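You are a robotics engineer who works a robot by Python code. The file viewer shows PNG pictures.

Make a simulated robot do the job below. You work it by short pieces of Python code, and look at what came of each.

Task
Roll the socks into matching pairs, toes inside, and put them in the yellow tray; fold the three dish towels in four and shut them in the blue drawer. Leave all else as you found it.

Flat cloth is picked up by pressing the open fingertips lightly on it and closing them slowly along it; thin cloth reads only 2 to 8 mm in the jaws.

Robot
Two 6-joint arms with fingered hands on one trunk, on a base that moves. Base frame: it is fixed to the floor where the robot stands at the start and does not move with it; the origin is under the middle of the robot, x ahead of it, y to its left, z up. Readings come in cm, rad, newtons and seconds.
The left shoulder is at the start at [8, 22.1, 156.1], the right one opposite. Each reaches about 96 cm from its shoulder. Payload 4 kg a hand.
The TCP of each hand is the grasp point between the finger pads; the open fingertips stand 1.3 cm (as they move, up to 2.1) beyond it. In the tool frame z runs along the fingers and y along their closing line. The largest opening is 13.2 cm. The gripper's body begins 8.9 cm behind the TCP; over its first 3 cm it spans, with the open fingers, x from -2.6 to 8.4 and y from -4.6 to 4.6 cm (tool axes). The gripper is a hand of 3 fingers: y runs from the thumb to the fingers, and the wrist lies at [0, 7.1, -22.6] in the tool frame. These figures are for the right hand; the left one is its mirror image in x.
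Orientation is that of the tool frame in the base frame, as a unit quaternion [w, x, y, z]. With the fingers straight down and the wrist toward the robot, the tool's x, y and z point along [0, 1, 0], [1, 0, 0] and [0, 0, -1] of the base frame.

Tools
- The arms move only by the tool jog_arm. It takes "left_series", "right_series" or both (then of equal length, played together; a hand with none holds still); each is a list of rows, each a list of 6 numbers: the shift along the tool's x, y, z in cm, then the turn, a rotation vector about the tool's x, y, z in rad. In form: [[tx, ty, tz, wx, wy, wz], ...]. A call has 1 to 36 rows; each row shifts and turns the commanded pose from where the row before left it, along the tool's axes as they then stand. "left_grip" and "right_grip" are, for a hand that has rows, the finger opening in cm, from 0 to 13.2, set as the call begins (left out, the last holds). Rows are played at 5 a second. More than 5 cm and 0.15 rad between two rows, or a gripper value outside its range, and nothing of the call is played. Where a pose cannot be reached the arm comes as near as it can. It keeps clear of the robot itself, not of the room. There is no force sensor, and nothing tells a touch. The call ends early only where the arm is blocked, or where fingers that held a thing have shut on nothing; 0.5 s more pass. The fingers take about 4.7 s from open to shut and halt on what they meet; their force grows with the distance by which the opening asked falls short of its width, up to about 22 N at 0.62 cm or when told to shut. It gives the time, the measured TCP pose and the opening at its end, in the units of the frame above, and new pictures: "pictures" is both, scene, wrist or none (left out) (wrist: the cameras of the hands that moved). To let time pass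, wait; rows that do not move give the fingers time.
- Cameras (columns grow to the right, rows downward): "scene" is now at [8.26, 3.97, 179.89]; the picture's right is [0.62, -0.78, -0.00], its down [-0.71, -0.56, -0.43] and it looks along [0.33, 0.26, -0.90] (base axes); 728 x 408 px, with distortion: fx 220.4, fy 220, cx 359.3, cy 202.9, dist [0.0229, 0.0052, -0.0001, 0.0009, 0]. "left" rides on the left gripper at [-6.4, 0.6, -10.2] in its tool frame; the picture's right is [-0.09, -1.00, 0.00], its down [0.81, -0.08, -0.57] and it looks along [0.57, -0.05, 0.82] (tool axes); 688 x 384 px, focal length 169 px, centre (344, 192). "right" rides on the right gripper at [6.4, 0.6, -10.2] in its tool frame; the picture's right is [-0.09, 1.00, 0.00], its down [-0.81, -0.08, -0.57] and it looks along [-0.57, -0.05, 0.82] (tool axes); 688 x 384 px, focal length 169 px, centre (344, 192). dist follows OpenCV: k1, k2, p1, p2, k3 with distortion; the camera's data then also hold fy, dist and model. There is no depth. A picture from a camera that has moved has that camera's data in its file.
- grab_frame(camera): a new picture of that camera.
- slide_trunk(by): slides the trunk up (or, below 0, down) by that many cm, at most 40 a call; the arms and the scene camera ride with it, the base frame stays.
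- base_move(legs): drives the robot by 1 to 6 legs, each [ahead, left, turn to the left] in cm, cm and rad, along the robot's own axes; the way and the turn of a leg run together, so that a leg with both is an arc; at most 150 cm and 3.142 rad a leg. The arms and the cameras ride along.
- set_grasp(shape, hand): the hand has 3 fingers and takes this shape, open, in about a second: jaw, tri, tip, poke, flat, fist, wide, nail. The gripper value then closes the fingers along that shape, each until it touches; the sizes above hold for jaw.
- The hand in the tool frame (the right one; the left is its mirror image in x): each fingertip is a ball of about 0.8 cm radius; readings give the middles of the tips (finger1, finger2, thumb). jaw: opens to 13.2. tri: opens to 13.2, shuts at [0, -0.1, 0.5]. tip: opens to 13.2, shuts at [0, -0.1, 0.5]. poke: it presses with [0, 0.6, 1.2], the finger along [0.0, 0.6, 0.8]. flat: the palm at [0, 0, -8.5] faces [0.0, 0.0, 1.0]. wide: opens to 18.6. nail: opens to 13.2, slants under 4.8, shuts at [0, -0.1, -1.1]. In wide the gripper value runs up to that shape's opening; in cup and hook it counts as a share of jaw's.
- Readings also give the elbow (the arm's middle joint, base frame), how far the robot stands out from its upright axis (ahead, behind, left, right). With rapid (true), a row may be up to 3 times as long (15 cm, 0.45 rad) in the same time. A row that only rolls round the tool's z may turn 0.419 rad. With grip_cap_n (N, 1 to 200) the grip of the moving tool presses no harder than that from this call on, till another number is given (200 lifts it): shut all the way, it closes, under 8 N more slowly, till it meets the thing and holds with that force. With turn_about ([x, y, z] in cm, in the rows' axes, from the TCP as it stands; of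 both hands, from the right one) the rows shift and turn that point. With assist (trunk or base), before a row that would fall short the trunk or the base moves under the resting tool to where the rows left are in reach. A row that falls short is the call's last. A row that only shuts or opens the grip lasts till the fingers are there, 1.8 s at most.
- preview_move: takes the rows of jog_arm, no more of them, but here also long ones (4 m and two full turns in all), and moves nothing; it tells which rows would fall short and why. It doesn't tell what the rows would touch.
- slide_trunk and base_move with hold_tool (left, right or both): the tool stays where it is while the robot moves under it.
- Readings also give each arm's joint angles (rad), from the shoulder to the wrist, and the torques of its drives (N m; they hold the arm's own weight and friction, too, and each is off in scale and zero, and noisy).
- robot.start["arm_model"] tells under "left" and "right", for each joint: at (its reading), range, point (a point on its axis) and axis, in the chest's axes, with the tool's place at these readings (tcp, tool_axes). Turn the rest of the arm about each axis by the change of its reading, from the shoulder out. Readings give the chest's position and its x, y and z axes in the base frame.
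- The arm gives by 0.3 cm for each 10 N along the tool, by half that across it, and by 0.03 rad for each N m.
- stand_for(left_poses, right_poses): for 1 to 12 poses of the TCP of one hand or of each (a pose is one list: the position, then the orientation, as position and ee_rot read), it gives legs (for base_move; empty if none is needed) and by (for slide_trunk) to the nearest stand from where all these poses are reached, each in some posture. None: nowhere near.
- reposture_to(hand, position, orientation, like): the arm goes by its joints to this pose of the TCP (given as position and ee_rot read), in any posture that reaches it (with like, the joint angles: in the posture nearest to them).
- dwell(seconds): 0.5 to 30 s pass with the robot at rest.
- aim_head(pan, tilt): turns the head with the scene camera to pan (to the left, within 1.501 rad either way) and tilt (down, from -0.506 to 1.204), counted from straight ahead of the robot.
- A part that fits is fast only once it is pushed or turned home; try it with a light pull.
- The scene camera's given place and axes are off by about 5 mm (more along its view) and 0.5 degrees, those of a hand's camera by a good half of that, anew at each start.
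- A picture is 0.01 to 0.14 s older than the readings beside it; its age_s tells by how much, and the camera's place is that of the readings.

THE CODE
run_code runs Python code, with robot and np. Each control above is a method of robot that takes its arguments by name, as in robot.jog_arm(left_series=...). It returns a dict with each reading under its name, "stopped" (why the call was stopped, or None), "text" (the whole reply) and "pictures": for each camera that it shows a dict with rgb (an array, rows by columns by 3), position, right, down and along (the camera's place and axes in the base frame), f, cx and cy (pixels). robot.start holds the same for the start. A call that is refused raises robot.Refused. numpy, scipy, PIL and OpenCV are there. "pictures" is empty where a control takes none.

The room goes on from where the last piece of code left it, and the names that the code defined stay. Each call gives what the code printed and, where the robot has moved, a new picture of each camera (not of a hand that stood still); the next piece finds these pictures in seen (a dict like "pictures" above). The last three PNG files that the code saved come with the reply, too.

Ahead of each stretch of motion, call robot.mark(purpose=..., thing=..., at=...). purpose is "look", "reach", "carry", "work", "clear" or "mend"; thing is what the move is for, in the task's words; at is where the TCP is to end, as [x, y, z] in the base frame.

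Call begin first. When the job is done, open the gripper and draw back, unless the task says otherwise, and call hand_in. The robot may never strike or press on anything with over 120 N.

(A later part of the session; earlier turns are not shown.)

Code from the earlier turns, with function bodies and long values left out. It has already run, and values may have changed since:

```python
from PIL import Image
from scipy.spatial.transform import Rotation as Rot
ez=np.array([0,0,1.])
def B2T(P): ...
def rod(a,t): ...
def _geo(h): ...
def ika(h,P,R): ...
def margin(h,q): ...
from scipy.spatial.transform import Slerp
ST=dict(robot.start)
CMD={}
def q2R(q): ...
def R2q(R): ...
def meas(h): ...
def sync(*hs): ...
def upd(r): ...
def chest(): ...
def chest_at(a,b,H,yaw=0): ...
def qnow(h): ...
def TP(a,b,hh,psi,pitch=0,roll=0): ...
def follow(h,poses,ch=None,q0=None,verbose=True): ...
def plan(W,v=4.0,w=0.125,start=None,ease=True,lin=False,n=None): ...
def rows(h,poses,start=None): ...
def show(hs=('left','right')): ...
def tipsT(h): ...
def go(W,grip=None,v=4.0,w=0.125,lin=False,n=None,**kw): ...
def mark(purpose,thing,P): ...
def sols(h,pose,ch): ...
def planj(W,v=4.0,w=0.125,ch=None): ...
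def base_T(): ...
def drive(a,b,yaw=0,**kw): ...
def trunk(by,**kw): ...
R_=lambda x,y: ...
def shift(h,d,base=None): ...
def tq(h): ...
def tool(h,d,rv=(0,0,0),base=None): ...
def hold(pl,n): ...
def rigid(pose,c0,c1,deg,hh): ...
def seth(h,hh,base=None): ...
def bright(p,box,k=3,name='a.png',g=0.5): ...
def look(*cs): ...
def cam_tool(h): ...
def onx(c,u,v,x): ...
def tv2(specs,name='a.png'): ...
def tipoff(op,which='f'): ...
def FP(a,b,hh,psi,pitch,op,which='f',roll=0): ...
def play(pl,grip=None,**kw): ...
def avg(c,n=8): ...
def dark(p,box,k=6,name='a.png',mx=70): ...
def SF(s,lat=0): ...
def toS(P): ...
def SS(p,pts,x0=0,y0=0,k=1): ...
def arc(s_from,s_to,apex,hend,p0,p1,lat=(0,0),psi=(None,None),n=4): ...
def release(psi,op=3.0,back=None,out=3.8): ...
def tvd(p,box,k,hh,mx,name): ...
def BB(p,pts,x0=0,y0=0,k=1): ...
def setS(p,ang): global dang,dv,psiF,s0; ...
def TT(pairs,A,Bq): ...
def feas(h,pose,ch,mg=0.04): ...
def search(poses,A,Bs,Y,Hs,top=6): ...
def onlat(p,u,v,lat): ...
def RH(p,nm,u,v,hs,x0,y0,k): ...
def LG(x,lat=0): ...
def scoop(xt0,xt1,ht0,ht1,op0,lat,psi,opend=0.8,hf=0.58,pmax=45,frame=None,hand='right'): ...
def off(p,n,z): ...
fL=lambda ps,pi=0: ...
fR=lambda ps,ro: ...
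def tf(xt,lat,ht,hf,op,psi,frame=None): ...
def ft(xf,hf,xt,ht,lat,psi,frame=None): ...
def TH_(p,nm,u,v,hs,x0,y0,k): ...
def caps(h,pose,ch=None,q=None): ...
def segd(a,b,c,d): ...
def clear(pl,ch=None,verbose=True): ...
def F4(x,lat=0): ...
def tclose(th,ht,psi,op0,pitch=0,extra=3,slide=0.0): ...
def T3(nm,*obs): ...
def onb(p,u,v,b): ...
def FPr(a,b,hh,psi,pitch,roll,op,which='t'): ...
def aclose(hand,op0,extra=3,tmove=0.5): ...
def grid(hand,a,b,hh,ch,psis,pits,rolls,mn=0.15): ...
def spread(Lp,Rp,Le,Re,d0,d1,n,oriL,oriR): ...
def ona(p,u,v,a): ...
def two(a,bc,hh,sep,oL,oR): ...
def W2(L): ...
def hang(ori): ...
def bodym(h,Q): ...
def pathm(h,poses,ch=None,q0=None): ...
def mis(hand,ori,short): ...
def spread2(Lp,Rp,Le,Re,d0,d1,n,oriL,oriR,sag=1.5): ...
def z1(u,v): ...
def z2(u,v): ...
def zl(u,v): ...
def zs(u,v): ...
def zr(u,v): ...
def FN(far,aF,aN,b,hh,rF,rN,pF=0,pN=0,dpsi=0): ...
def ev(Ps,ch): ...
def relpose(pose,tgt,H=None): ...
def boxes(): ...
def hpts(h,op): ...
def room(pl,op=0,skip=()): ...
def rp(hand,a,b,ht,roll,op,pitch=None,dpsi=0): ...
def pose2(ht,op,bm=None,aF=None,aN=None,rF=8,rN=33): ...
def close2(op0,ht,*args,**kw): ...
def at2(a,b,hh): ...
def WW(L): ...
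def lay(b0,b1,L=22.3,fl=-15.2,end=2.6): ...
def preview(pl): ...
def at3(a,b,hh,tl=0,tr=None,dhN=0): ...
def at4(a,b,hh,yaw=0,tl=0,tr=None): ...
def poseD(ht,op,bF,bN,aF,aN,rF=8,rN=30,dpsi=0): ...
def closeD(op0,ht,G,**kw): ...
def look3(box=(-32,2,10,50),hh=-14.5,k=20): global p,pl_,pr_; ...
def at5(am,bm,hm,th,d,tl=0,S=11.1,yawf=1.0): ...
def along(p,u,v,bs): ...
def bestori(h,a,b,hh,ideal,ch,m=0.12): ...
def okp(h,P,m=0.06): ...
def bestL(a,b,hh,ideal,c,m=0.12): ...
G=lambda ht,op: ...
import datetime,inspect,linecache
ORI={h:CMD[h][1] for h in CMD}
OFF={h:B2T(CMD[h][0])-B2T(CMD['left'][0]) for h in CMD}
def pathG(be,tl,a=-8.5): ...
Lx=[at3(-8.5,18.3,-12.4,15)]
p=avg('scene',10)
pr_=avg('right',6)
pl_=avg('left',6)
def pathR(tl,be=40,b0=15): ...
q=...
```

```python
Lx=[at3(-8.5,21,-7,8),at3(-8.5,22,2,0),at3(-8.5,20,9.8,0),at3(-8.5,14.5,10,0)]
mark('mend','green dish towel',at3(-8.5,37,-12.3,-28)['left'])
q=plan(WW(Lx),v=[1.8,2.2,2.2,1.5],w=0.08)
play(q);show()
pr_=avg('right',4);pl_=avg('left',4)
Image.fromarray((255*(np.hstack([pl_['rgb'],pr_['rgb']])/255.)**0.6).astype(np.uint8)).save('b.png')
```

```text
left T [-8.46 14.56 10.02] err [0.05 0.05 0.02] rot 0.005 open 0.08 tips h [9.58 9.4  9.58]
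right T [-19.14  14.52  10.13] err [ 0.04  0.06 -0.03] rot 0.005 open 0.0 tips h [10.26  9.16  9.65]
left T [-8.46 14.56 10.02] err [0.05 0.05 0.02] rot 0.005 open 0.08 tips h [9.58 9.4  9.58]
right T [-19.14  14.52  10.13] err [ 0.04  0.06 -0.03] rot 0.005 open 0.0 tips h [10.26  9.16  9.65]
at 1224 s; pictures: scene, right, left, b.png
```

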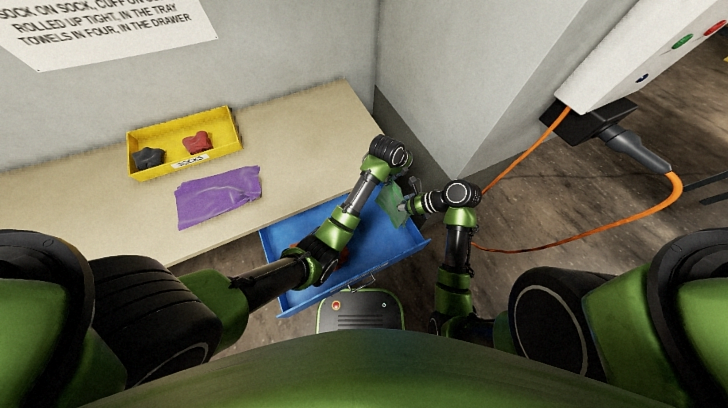

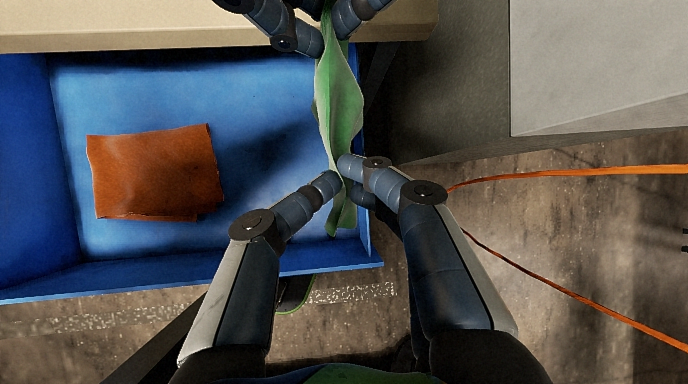

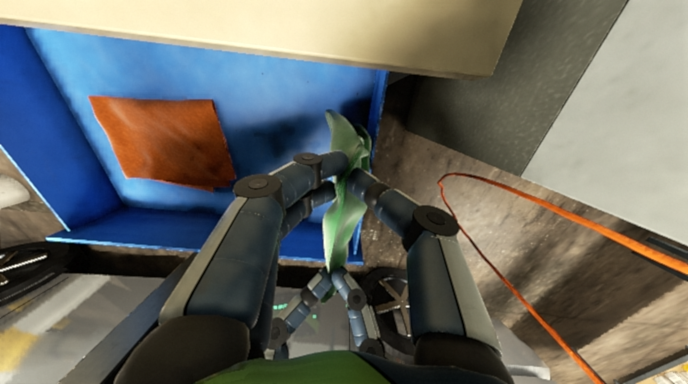

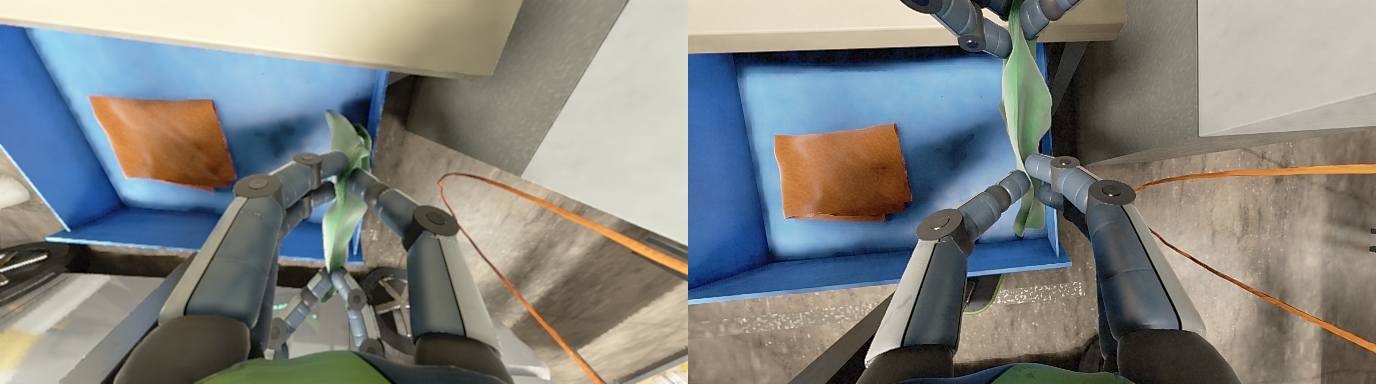

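```python
tl=28
Lx=[at3(-8.5,14.8,7.2,-2),at3(-8.5,18,4.2,-8),at3(-8.5,23.5,0.3,-16),at3(-8.5,29.5,-5.3,-24),at3(-8.5,34.5,-10.2,-tl),at3(-8.5,37.5,-12.1,-tl)]
mark('carry','green dish towel',Lx[-1]['left'])
q=plan(WW(Lx),v=[1.8,1.6,1.8,1.8,1.8,1.3],w=0.08)
print(room(q,0))
play(q);show()
p=avg('scene',10);pr_=avg('right',6);pl_=avg('left',6)
tv2([(p,(-32,2,8,48),20,-15,0.6)],'a.png')
tv2([(pl_,(-32,2,8,48),18,-13.5,0.55),(pr_,(-32,2,8,48),18,-13.5,0.55)],'c.png')
```

```text
[('left', (1.4, 20, 'tip', 'floor')), ('right', (1.1, 20, 'body', 'panel'))]
left T [ -8.56  37.53 -12.06] err [-0.06  0.04  0.04] rot 0.006 open 0.08 tips h [-12.69 -13.07 -11.97]
right T [-19.18  37.58 -11.92] err [0.02 0.12 0.02] rot 0.004 open 0.0 tips h [-11.55 -12.12 -12.71]
left T [ -8.56  37.53 -12.06] err [-0.06  0.04  0.04] rot 0.006 open 0.08 tips h [-12.69 -13.07 -11.97]
right T [-19.18  37.58 -11.92] err [0.02 0.12 0.02] rot 0.004 open 0.0 tips h [-11.55 -12.12 -12.71]
at 1229 s; pictures: scene, right, left, a.png, c.png
```

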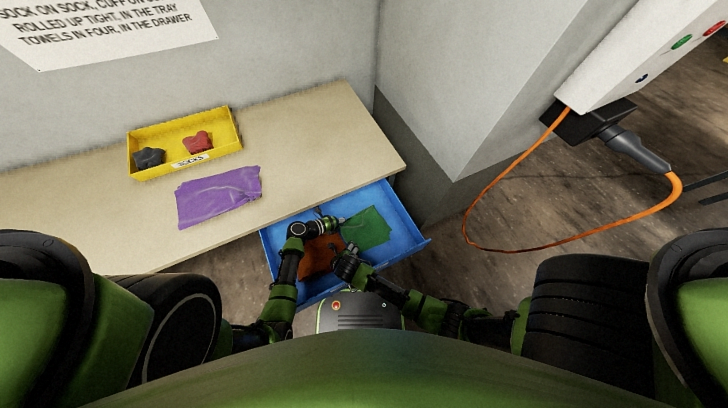

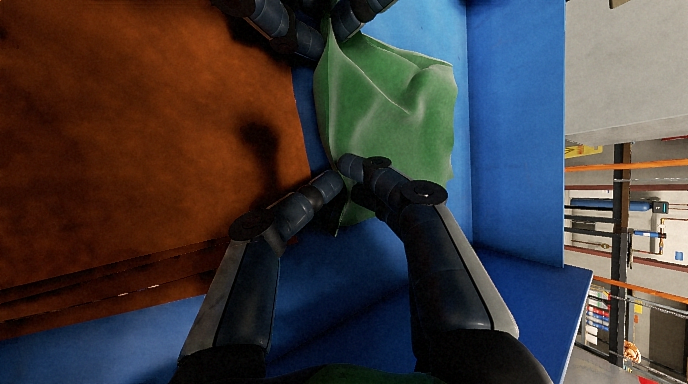

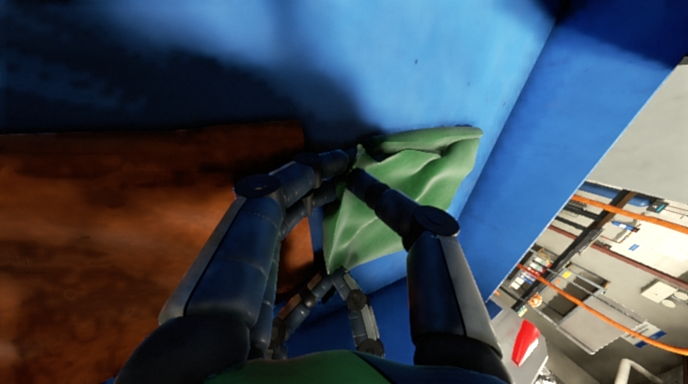

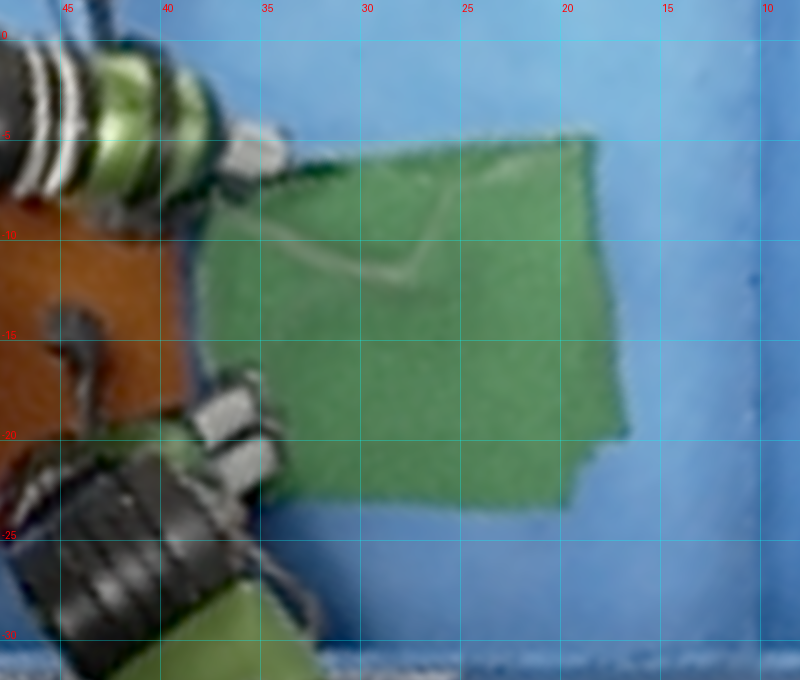

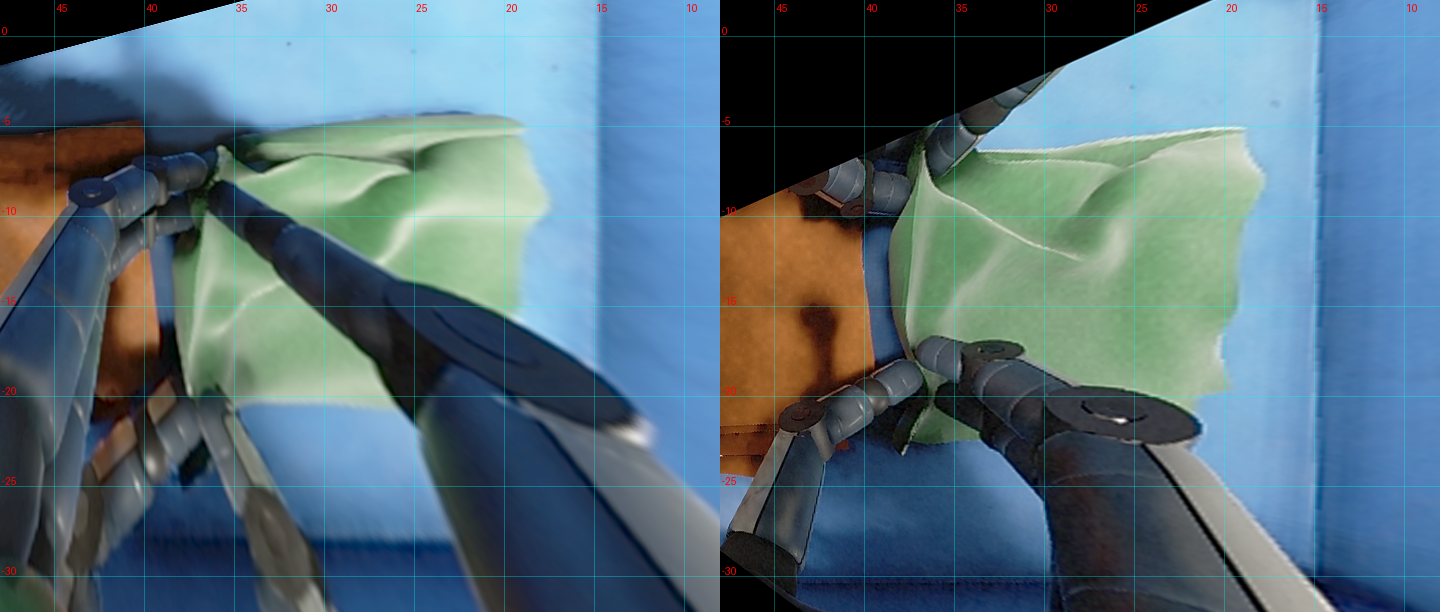

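```python
Lx=[at3(-8.5,37.6,-11.7,-tl)]
mark('clear','green dish towel',at3(-8.5,42,4,-10)['left'])
q=plan(WW(Lx),n=6,ease=False)
play(q,grip={'left':2.8,'right':2.8});show()
Lx=[at3(-8.5,39,-8.5,-tl),at3(-8.5,43,2,-12),at3(-8.5,46,9,0)]
q=plan(WW(Lx),v=[1.0,2.2,2.6],w=0.09)
play(q,grip={'left':4.5,'right':4.5});show()
p=avg('scene',10);pr_=avg('right',6);pl_=avg('left',6)
tv2([(p,(-32,2,8,68),16,-14.5,0.6)],'a.png')
tv2([(pl_,(-32,2,8,68),13,-14,0.55),(pr_,(-32,2,8,68),13,-14,0.55)],'c.png')
```

```text
left T [ -8.55  37.59 -11.72] err [-0.05 -0.   -0.02] rot 0.006 open 2.78 tips h [-13.05 -13.29 -11.05]
right T [-19.23  37.74 -11.56] err [-0.02  0.19 -0.02] rot 0.004 open 2.91 tips h [-10.24 -11.25 -13.15]
left T [ -8.55  37.59 -11.72] err [-0.05 -0.   -0.02] rot 0.006 open 2.78 tips h [-13.05 -13.29 -11.05]
right T [-19.23  37.74 -11.56] err [-0.02  0.19 -0.02] rot 0.004 open 2.91 tips h [-10.24 -11.25 -13.15]
left T [-8.56 46.03  8.97] err [-0.05  0.04 -0.03] rot 0.008 open 4.47 tips h [8.75 8.35 8.5 ]
right T [-19.26  46.13   9.15] err [-0.06  0.19 -0.01] rot 0.005 open 4.5 tips h [9.6  8.39 8.45]
left T [-8.56 46.03  8.97] err [-0.05  0.04 -0.03] rot 0.008 open 4.47 tips h [8.75 8.35 8.5 ]
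right T [-19.26  46.13   9.15] err [-0.06  0.19 -0.01] rot 0.005 open 4.5 tips h [9.6  8.39 8.45]
at 1236 s; pictures: scene, right, left, a.png, c.png
```

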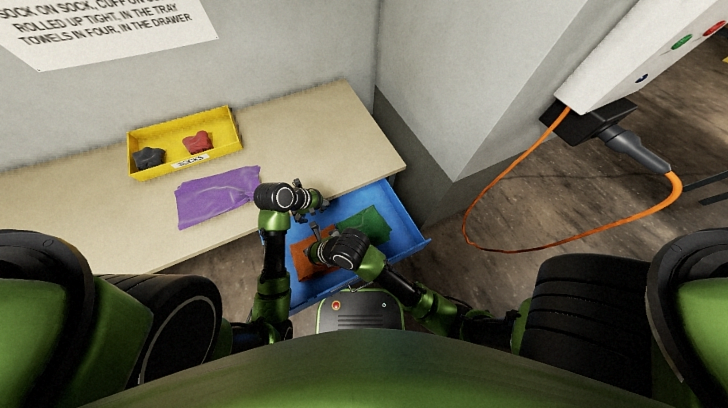

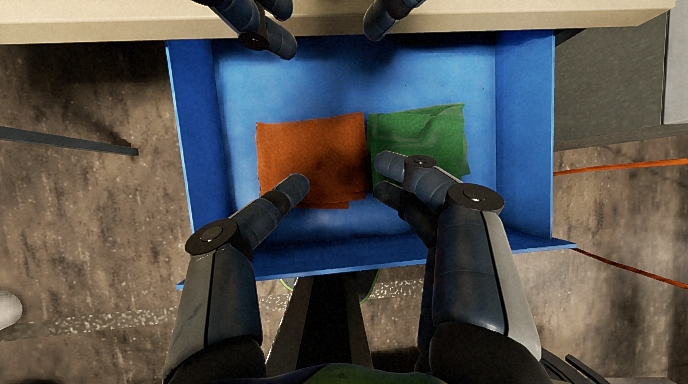

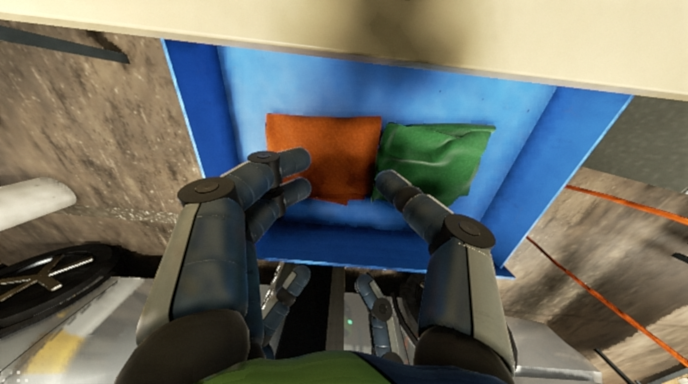

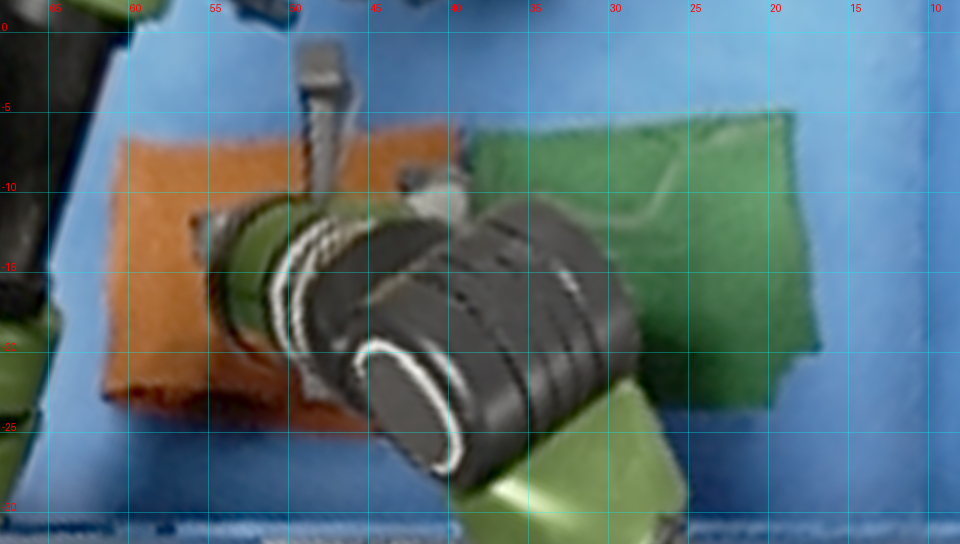

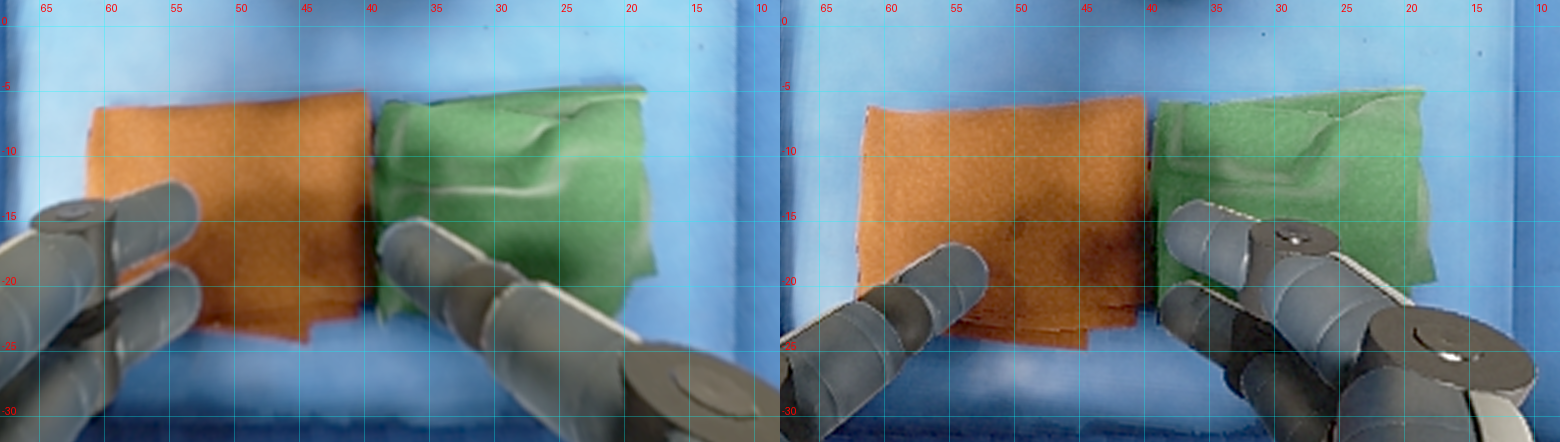

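```python
p=avg('scene',12)
tv2([(p,(2,40,52,100),20,0.0,0.8)],'a.png')
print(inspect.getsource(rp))
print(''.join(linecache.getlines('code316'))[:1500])
```

```text
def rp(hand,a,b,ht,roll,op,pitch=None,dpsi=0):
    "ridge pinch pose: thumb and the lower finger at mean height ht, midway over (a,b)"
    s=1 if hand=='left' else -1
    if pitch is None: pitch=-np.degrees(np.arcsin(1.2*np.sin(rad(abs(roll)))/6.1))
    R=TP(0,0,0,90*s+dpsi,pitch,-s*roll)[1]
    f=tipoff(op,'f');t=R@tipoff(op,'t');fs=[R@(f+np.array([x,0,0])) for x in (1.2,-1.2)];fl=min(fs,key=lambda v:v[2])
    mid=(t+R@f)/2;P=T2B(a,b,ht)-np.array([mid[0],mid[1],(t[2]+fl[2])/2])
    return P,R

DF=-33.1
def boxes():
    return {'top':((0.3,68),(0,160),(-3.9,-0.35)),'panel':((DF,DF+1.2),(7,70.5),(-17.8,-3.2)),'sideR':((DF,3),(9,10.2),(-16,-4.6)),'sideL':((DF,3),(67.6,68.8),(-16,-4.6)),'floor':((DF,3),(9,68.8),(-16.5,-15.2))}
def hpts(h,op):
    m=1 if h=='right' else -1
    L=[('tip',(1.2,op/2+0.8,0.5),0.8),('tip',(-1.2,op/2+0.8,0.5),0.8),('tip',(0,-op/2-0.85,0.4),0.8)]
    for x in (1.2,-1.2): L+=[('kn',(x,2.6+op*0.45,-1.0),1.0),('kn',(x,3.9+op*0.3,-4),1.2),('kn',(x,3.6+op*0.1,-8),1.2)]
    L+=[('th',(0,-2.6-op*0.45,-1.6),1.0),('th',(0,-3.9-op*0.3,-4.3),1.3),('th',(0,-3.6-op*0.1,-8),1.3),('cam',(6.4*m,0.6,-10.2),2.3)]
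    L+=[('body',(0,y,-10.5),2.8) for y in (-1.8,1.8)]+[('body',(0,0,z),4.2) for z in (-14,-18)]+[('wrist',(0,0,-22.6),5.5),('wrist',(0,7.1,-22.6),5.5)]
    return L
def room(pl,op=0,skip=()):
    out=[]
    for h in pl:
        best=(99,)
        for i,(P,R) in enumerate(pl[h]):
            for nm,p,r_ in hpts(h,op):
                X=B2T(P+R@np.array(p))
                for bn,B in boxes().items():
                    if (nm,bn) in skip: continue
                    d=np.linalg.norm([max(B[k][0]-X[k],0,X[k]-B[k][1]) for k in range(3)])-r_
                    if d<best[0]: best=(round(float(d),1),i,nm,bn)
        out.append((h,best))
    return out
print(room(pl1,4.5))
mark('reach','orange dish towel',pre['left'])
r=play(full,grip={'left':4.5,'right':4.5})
at 1236 s; pictures: a.png
```

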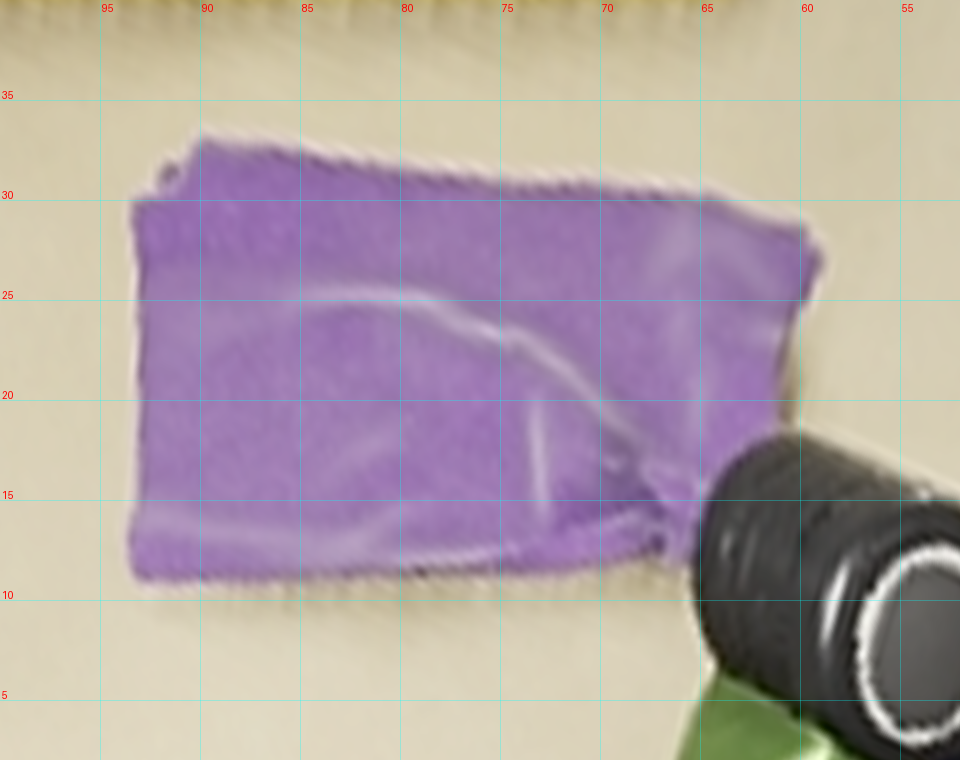

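```python
bm=77.2;aF=27.4;aN=15.0
ORI0,OFF0=dict(ORI),dict(OFF)
for rN in (31,27):
    Pk=pose2(0.4,0,bm,aF,aN,8,rN)
    ORI={h:Pk[h][1] for h in Pk};OFF={h:B2T(Pk[h][0])-B2T(Pk['left'][0]) for h in Pk}
    def pathP(be,tl,a=-8.2):
        return [at3(a,be+21,8,0),at3(a,be+20,3.8,4),at3(a,be+16,1.0,12),at3(a,be+10,-3,tl*.8),at3(a,be+4,-8,tl),at3(a,be,-10.2,tl)]
    L=pathP(42,26)
    print(rN,OFF,room(WW(L),0),room(WW(L[-1:]),2.8))
    pick=[pose2(9,4.5,bm,aF,aN,8,rN),pose2(0.4,4.5,bm,aF,aN,8,rN),at2(aF,bm,21)]
    res=[]
    for a in (-41,-44,-47):
        for b in (78,82,86,90):
            for yw in (-0.28,-0.45):
                m,c=ev(pick,chest_at(a,b,138.1,yw))
                if m>0.1: res.append((round(float(m),2),float(c),a,b,yw))
    print(sorted(res,key=lambda r:-min(r[0]*8,r[1]))[:6])
    res=[]
    for a in (-52,-56,-60):
        for b in (56,60,64,68,72):
            for yw in (-0.28,-0.45):
                m,c=ev(L+[at3(-8.2,63,19)],chest_at(a,b,138.1,yw))
                if m>0.05: res.append((round(float(m),2),float(c),a,b,yw))
    print(sorted(res,key=lambda r:-min(r[0]*8,r[1]))[:6])
```

```text
31 {'left': array([0., 0., 0.]), 'right': array([-12.58,  -0.05,   0.16])} [('left', (1.3, 5, 'cam', 'top')), ('right', (1.7, 5, 'body', 'panel'))] [('left', (1.3, 0, 'cam', 'top')), ('right', (1.7, 0, 'body', 'panel'))]
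[(0.33, 3.2, -44, 90, -0.28), (0.35, 2.6, -47, 90, -0.45), (0.31, 2.9, -44, 90, -0.45), (0.3, 3.6, -41, 90, -0.28), (0.29, 2.5, -41, 86, -0.28), (0.33, 2.3, -44, 86, -0.28)]
[(0.11, 3.0, -56, 68, -0.45), (0.11, 2.7, -60, 68, -0.45), (0.09, 3.4, -52, 68, -0.45), (0.09, 2.3, -56, 64, -0.28), (0.07, 2.4, -52, 64, -0.45), (0.06, 1.8, -56, 64, -0.45)]
27 {'left': array([0., 0., 0.]), 'right': array([-12.55,  -0.05,   0.14])} [('left', (1.3, 5, 'cam', 'top')), ('right', (2.6, 5, 'body', 'panel'))] [('left', (1.3, 0, 'cam', 'top')), ('right', (2.6, 0, 'body', 'panel'))]
[(0.31, 2.6, -44, 90, -0.45), (0.35, 2.3, -47, 90, -0.45), (0.28, 2.8, -44, 90, -0.28), (0.29, 2.2, -41, 86, -0.28), (0.27, 2.8, -41, 90, -0.45), (0.25, 3.2, -41, 90, -0.28)]
[(0.11, 3.4, -52, 68, -0.45), (0.11, 3.0, -56, 68, -0.45), (0.11, 2.5, -60, 68, -0.45), (0.09, 2.1, -56, 64, -0.28), (0.08, 2.7, -52, 64, -0.28), (0.07, 2.3, -52, 64, -0.45)]
at 1236 s; pictures: none, as the robot has not moved
```

```python
rN=31
pre=pose2(9,4.5,bm,aF,aN,8,rN)
mark('reach','purple dish towel',pre['left'])
drive(-44,90,-0.28);show()
mid={h:((CMD[h][0]+pre[h][0])/2+ez*2,Slerp([0,1],Rot.from_matrix([CMD[h][1],pre[h][1]]))(0.5).as_matrix()) for h in CMD}
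q=plan(WW([mid,pre]),v=3.6,w=0.1)
print([pathm(h,q[h]) for h in q],clear(q,verbose=False))
play(q);show()
look3((4,38,54,100),0.0,16)
```

```text
base [-43.67  89.62  -0.28]
left T [ 0.87 93.83  9.01] err [0. 0. 0.] rot 0.000 open 4.47 tips h [8.8  8.4  8.53]
right T [-9.71 92.05  9.12] err [0. 0. 0.] rot 0.000 open 4.5 tips h [9.56 8.34 8.44]
[(0.33, 3.2, 0.18), (0.37, 2.8, 0.09)] (np.float64(2.8), 0, 'body', 'cam')
left T [27.34 77.44  9.57] err [0.03 0.2  0.01] rot 0.004 open 4.47 tips h [9.38 8.96 9.09]
right T [14.75 77.41  9.67] err [ 0.03  0.21 -0.05] rot 0.005 open 4.5 tips h [10.1   8.88  9.  ]
left T [27.34 77.44  9.57] err [0.03 0.2  0.01] rot 0.004 open 4.47 tips h [9.38 8.96 9.09]
right T [14.75 77.41  9.67] err [ 0.03  0.21 -0.05] rot 0.005 open 4.5 tips h [10.1   8.88  9.  ]
at 1241 s; pictures: scene, right, left, a.png, c.png
```

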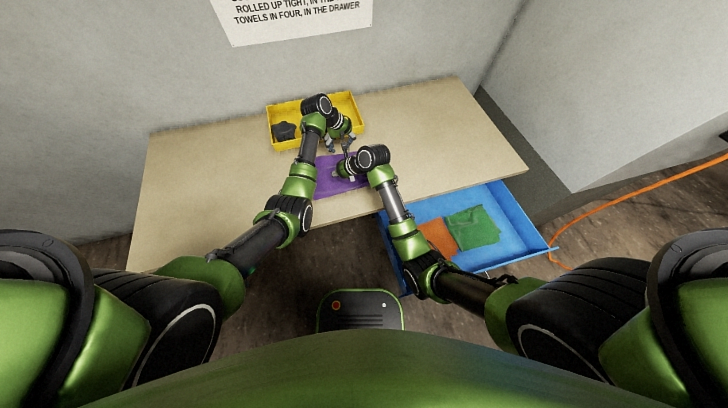

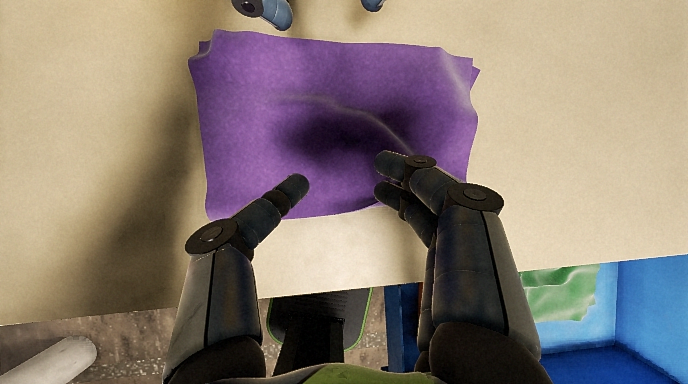

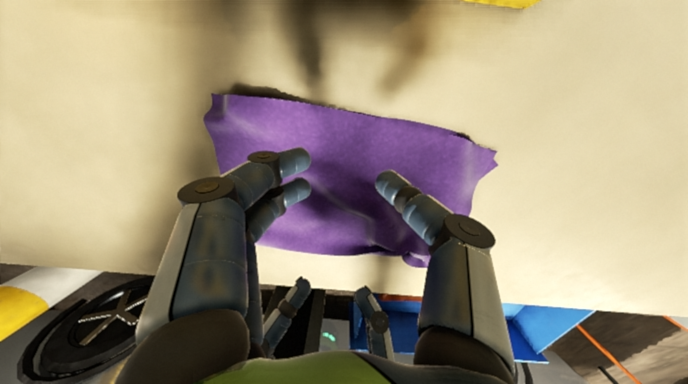

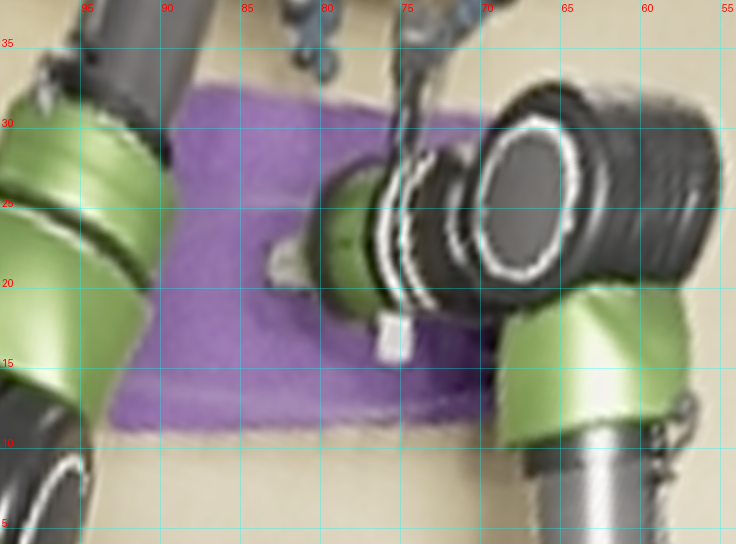

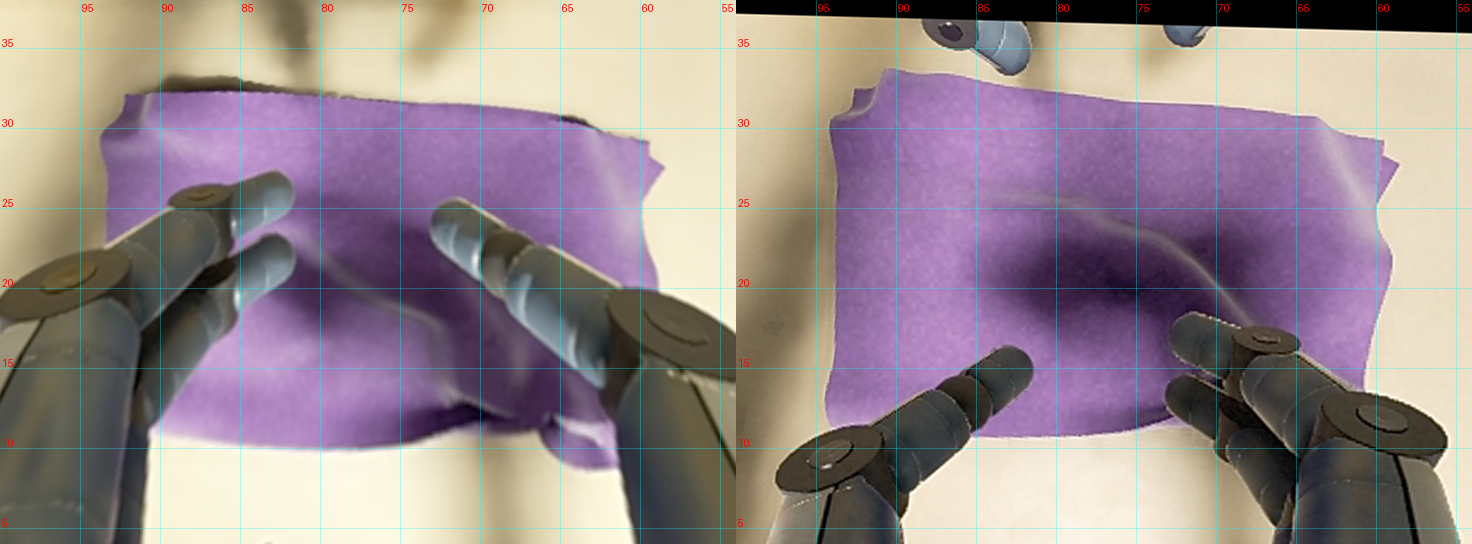

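```python
bm=77.5
A=[pose2(3.4,4.5,bm,aF,aN,8,rN),pose2(0.38,4.5,bm,aF,aN,8,rN)]
mark('reach','purple dish towel',A[-1]['left'])
play(plan(WW(A),v=[2,0.8]))
mark('work','purple dish towel',A[-1]['left'])
play(close2(4.5,0.33,bm,aF,aN,8,rN),grip={'left':0,'right':0},grip_cap_n=14)
go({h:[shift(h,[0,0,1.5]),shift(h,[0,0,6])] for h in CMD},v=[0.6,1.6])
look3((4,38,54,100),0.0,16)
```

```text
left T [27.41 77.71  1.11] err [0.1  0.16 0.17] rot 0.006 open 4.5 tips h [0.92 0.49 0.63]
right T [14.82 77.74  1.3 ] err [0.09 0.24 0.2 ] rot 0.004 open 4.5 tips h [1.73 0.52 0.64]
left T [27.36 77.65  1.11] err [0.04 0.11 0.22] rot 0.006 open 0.0 tips h [0.68 0.52 0.81]
right T [14.88 77.61  1.5 ] err [0.14 0.11 0.45] rot 0.005 open 0.0 tips h [1.63 0.54 1.16]
left T [27.38 77.75  6.9 ] err [0.08 0.21 0.01] rot 0.004 open 0.0 tips h [6.46 6.31 6.61]
right T [14.81 77.72  7.04] err [ 0.08  0.22 -0.01] rot 0.005 open 0.0 tips h [7.14 5.94 6.66]
at 1252 s; pictures: scene, right, left, a.png, c.png
```

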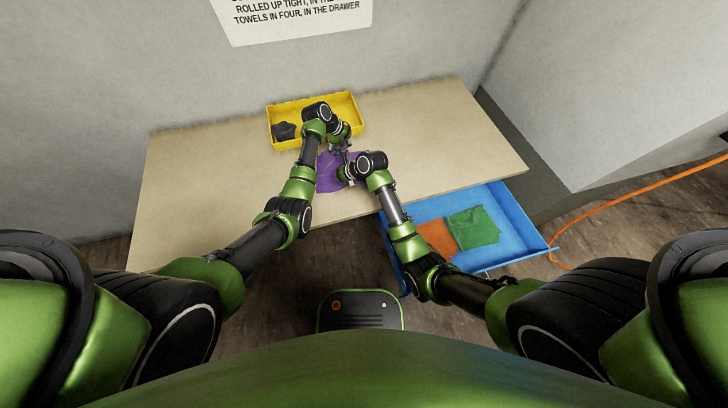

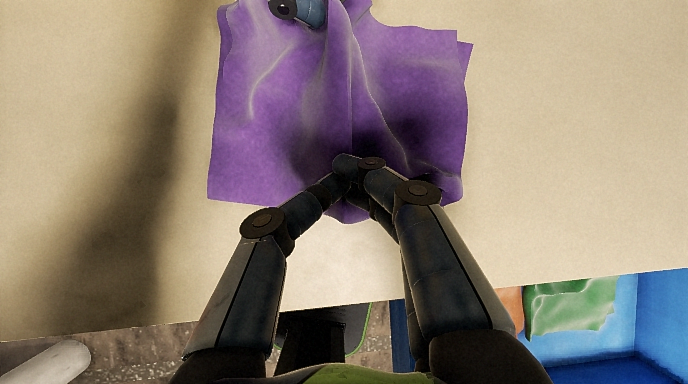

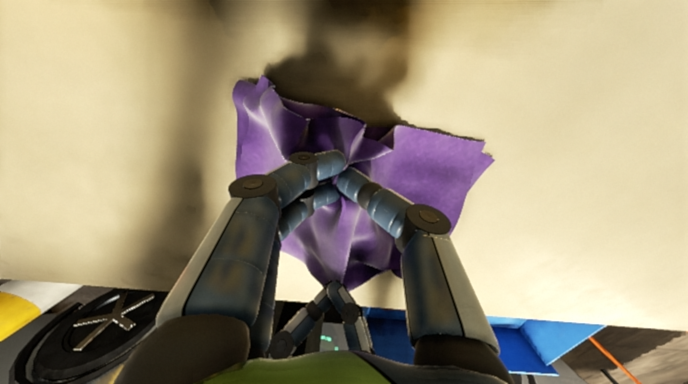

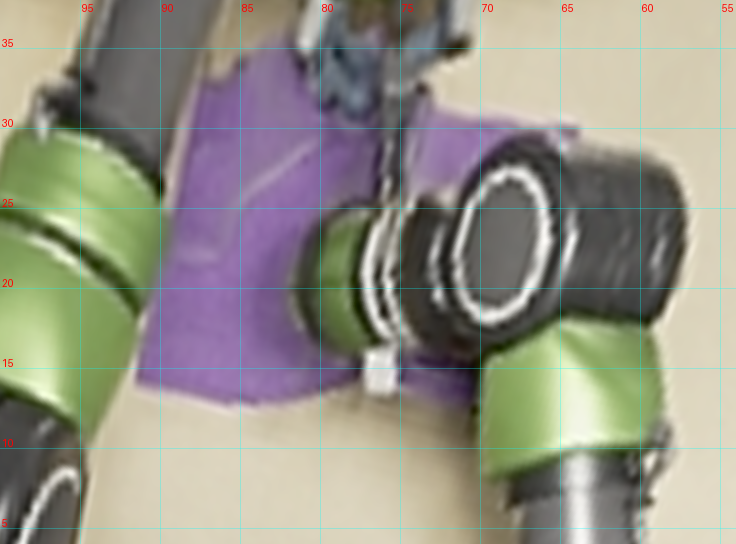

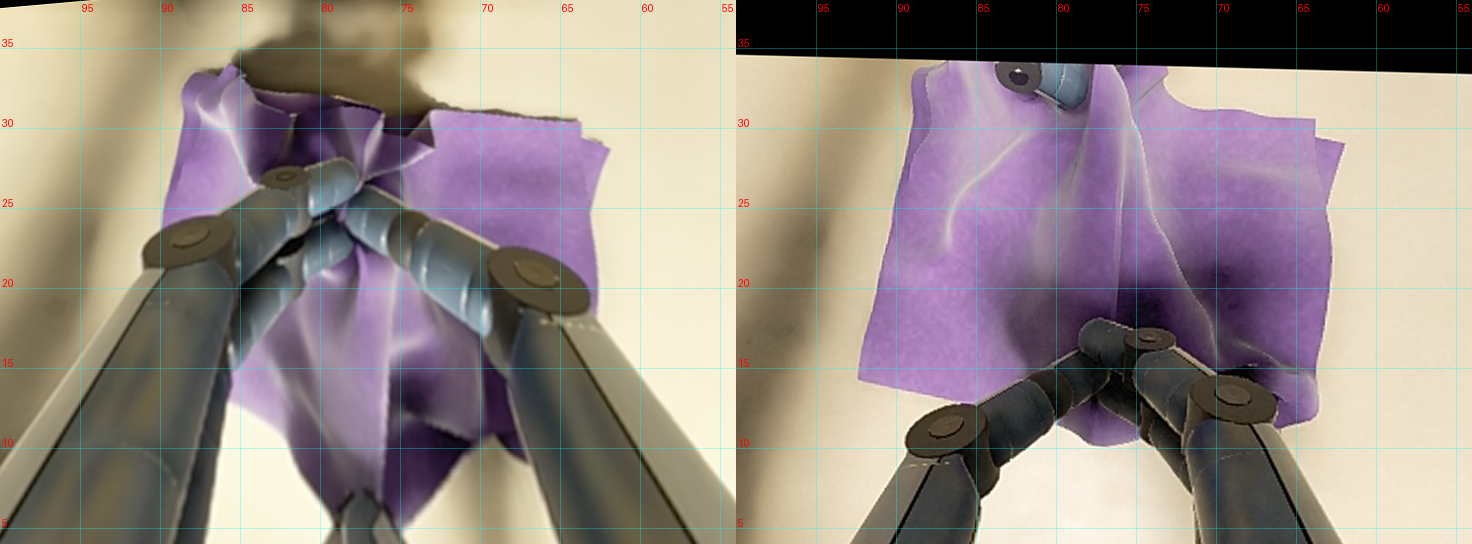

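```python
pl_=avg('left',8);pr_=avg('right',8)
bright(pl_,(220,60,500,330),4,'a.png',0.6)
bright(pr_,(200,0,490,250),4,'b.png',0.6)
print({k:v for k,v in ST.items() if 'open' in k or 'finger' in k or 'thumb' in k})
```

```text
{'left_opening': 0.0, 'left_fingertips': [[-1.1, 0.69, 0.62], [1.17, 0.8, 0.45], [0.0, -0.46, 0.28]], 'right_opening': 0.0, 'right_fingertips': [[1.25, 0.35, 0.67], [-1.21, 0.88, 0.66], [0.01, -0.22, 0.42]]}
at 1252 s; pictures: a.png, b.png
```

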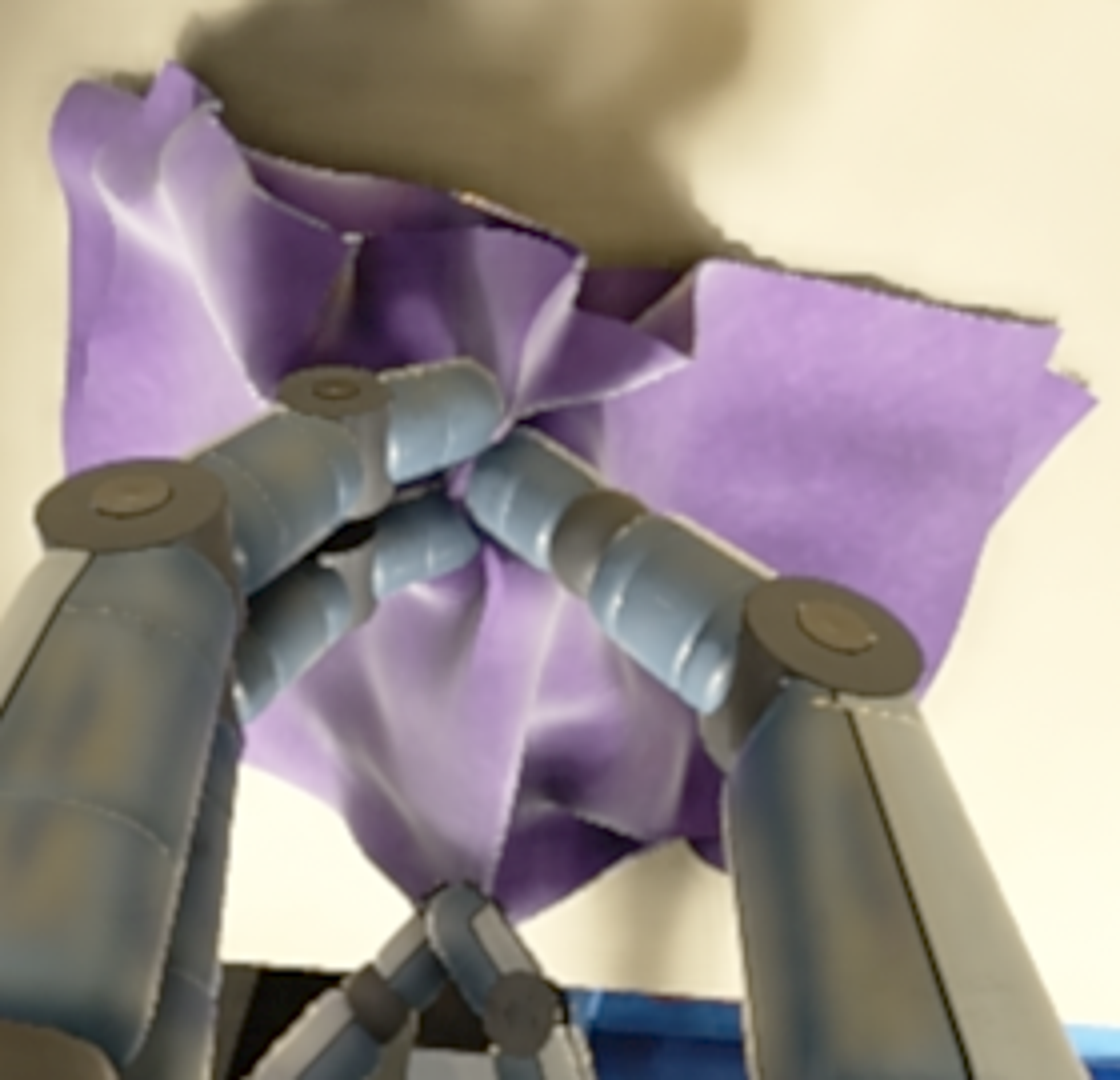

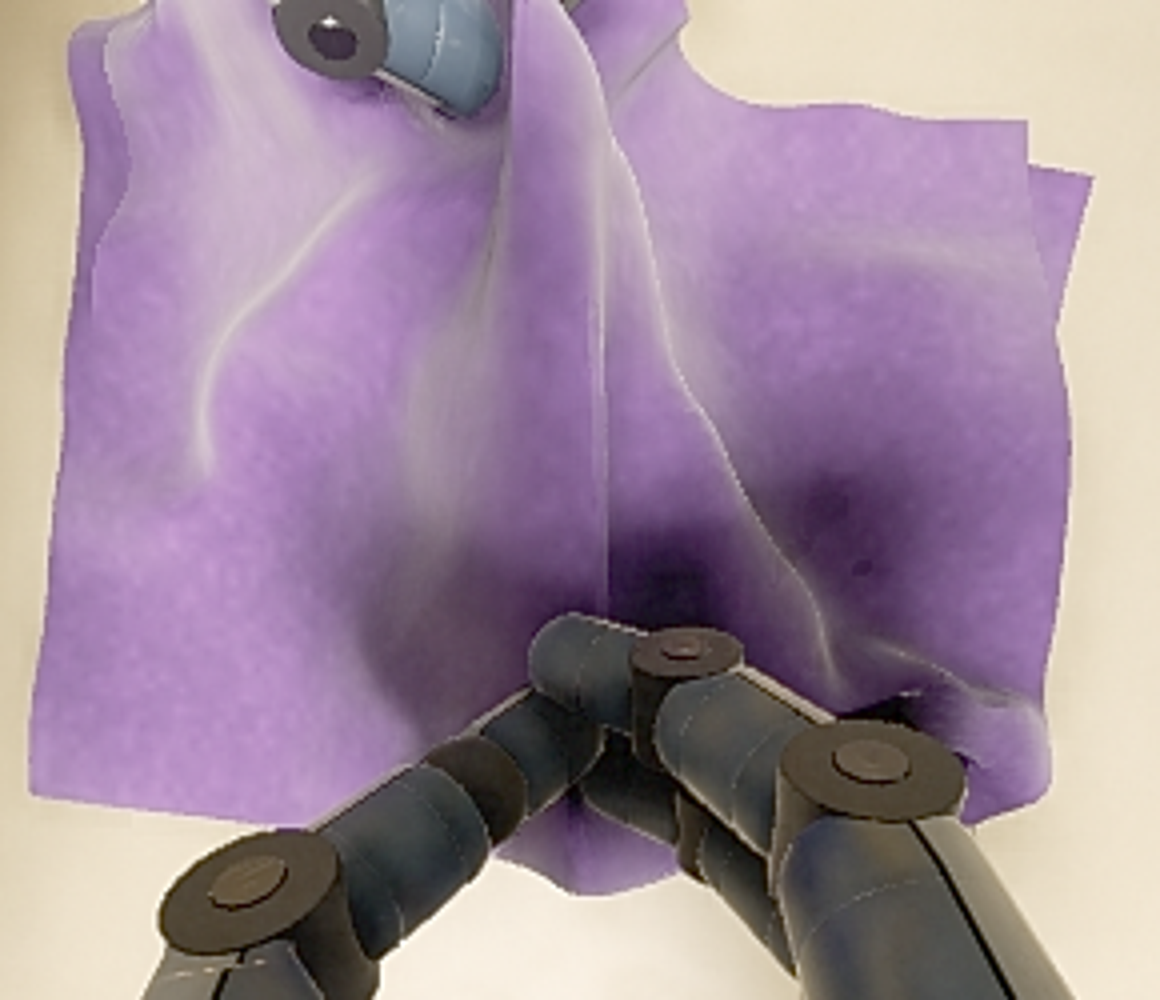

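```python
pA=pl_
W={'left':[shift('left',[0,0,-2.6])],'right':[shift('right',[0,0,0.3])]}
mark('mend','purple dish towel',W['left'][-1])
play(plan(W,n=9,ease=True),grip={'right':5.0})
pl_=avg('left',8);pr_=avg('right',8)
tv2([(pA,(20,38,58,96),20,0,0.6),(pl_,(20,38,58,96),20,0,0.6)],'c.png')
bright(pl_,(190,40,530,330),3,'a.png',0.6)
bright(pr_,(180,0,520,270),3,'b.png',0.6)
```

```text
left T [27.36 77.68  4.31] err [0.05 0.14 0.02] rot 0.004 open 0.0 tips h [3.87 3.72 4.02]
right T [14.79 77.7   7.3 ] err [ 0.06  0.21 -0.05] rot 0.005 open 4.99 tips h [7.8  6.63 6.63]
at 1254 s; pictures: scene, right, left, c.png, a.png, b.png
```

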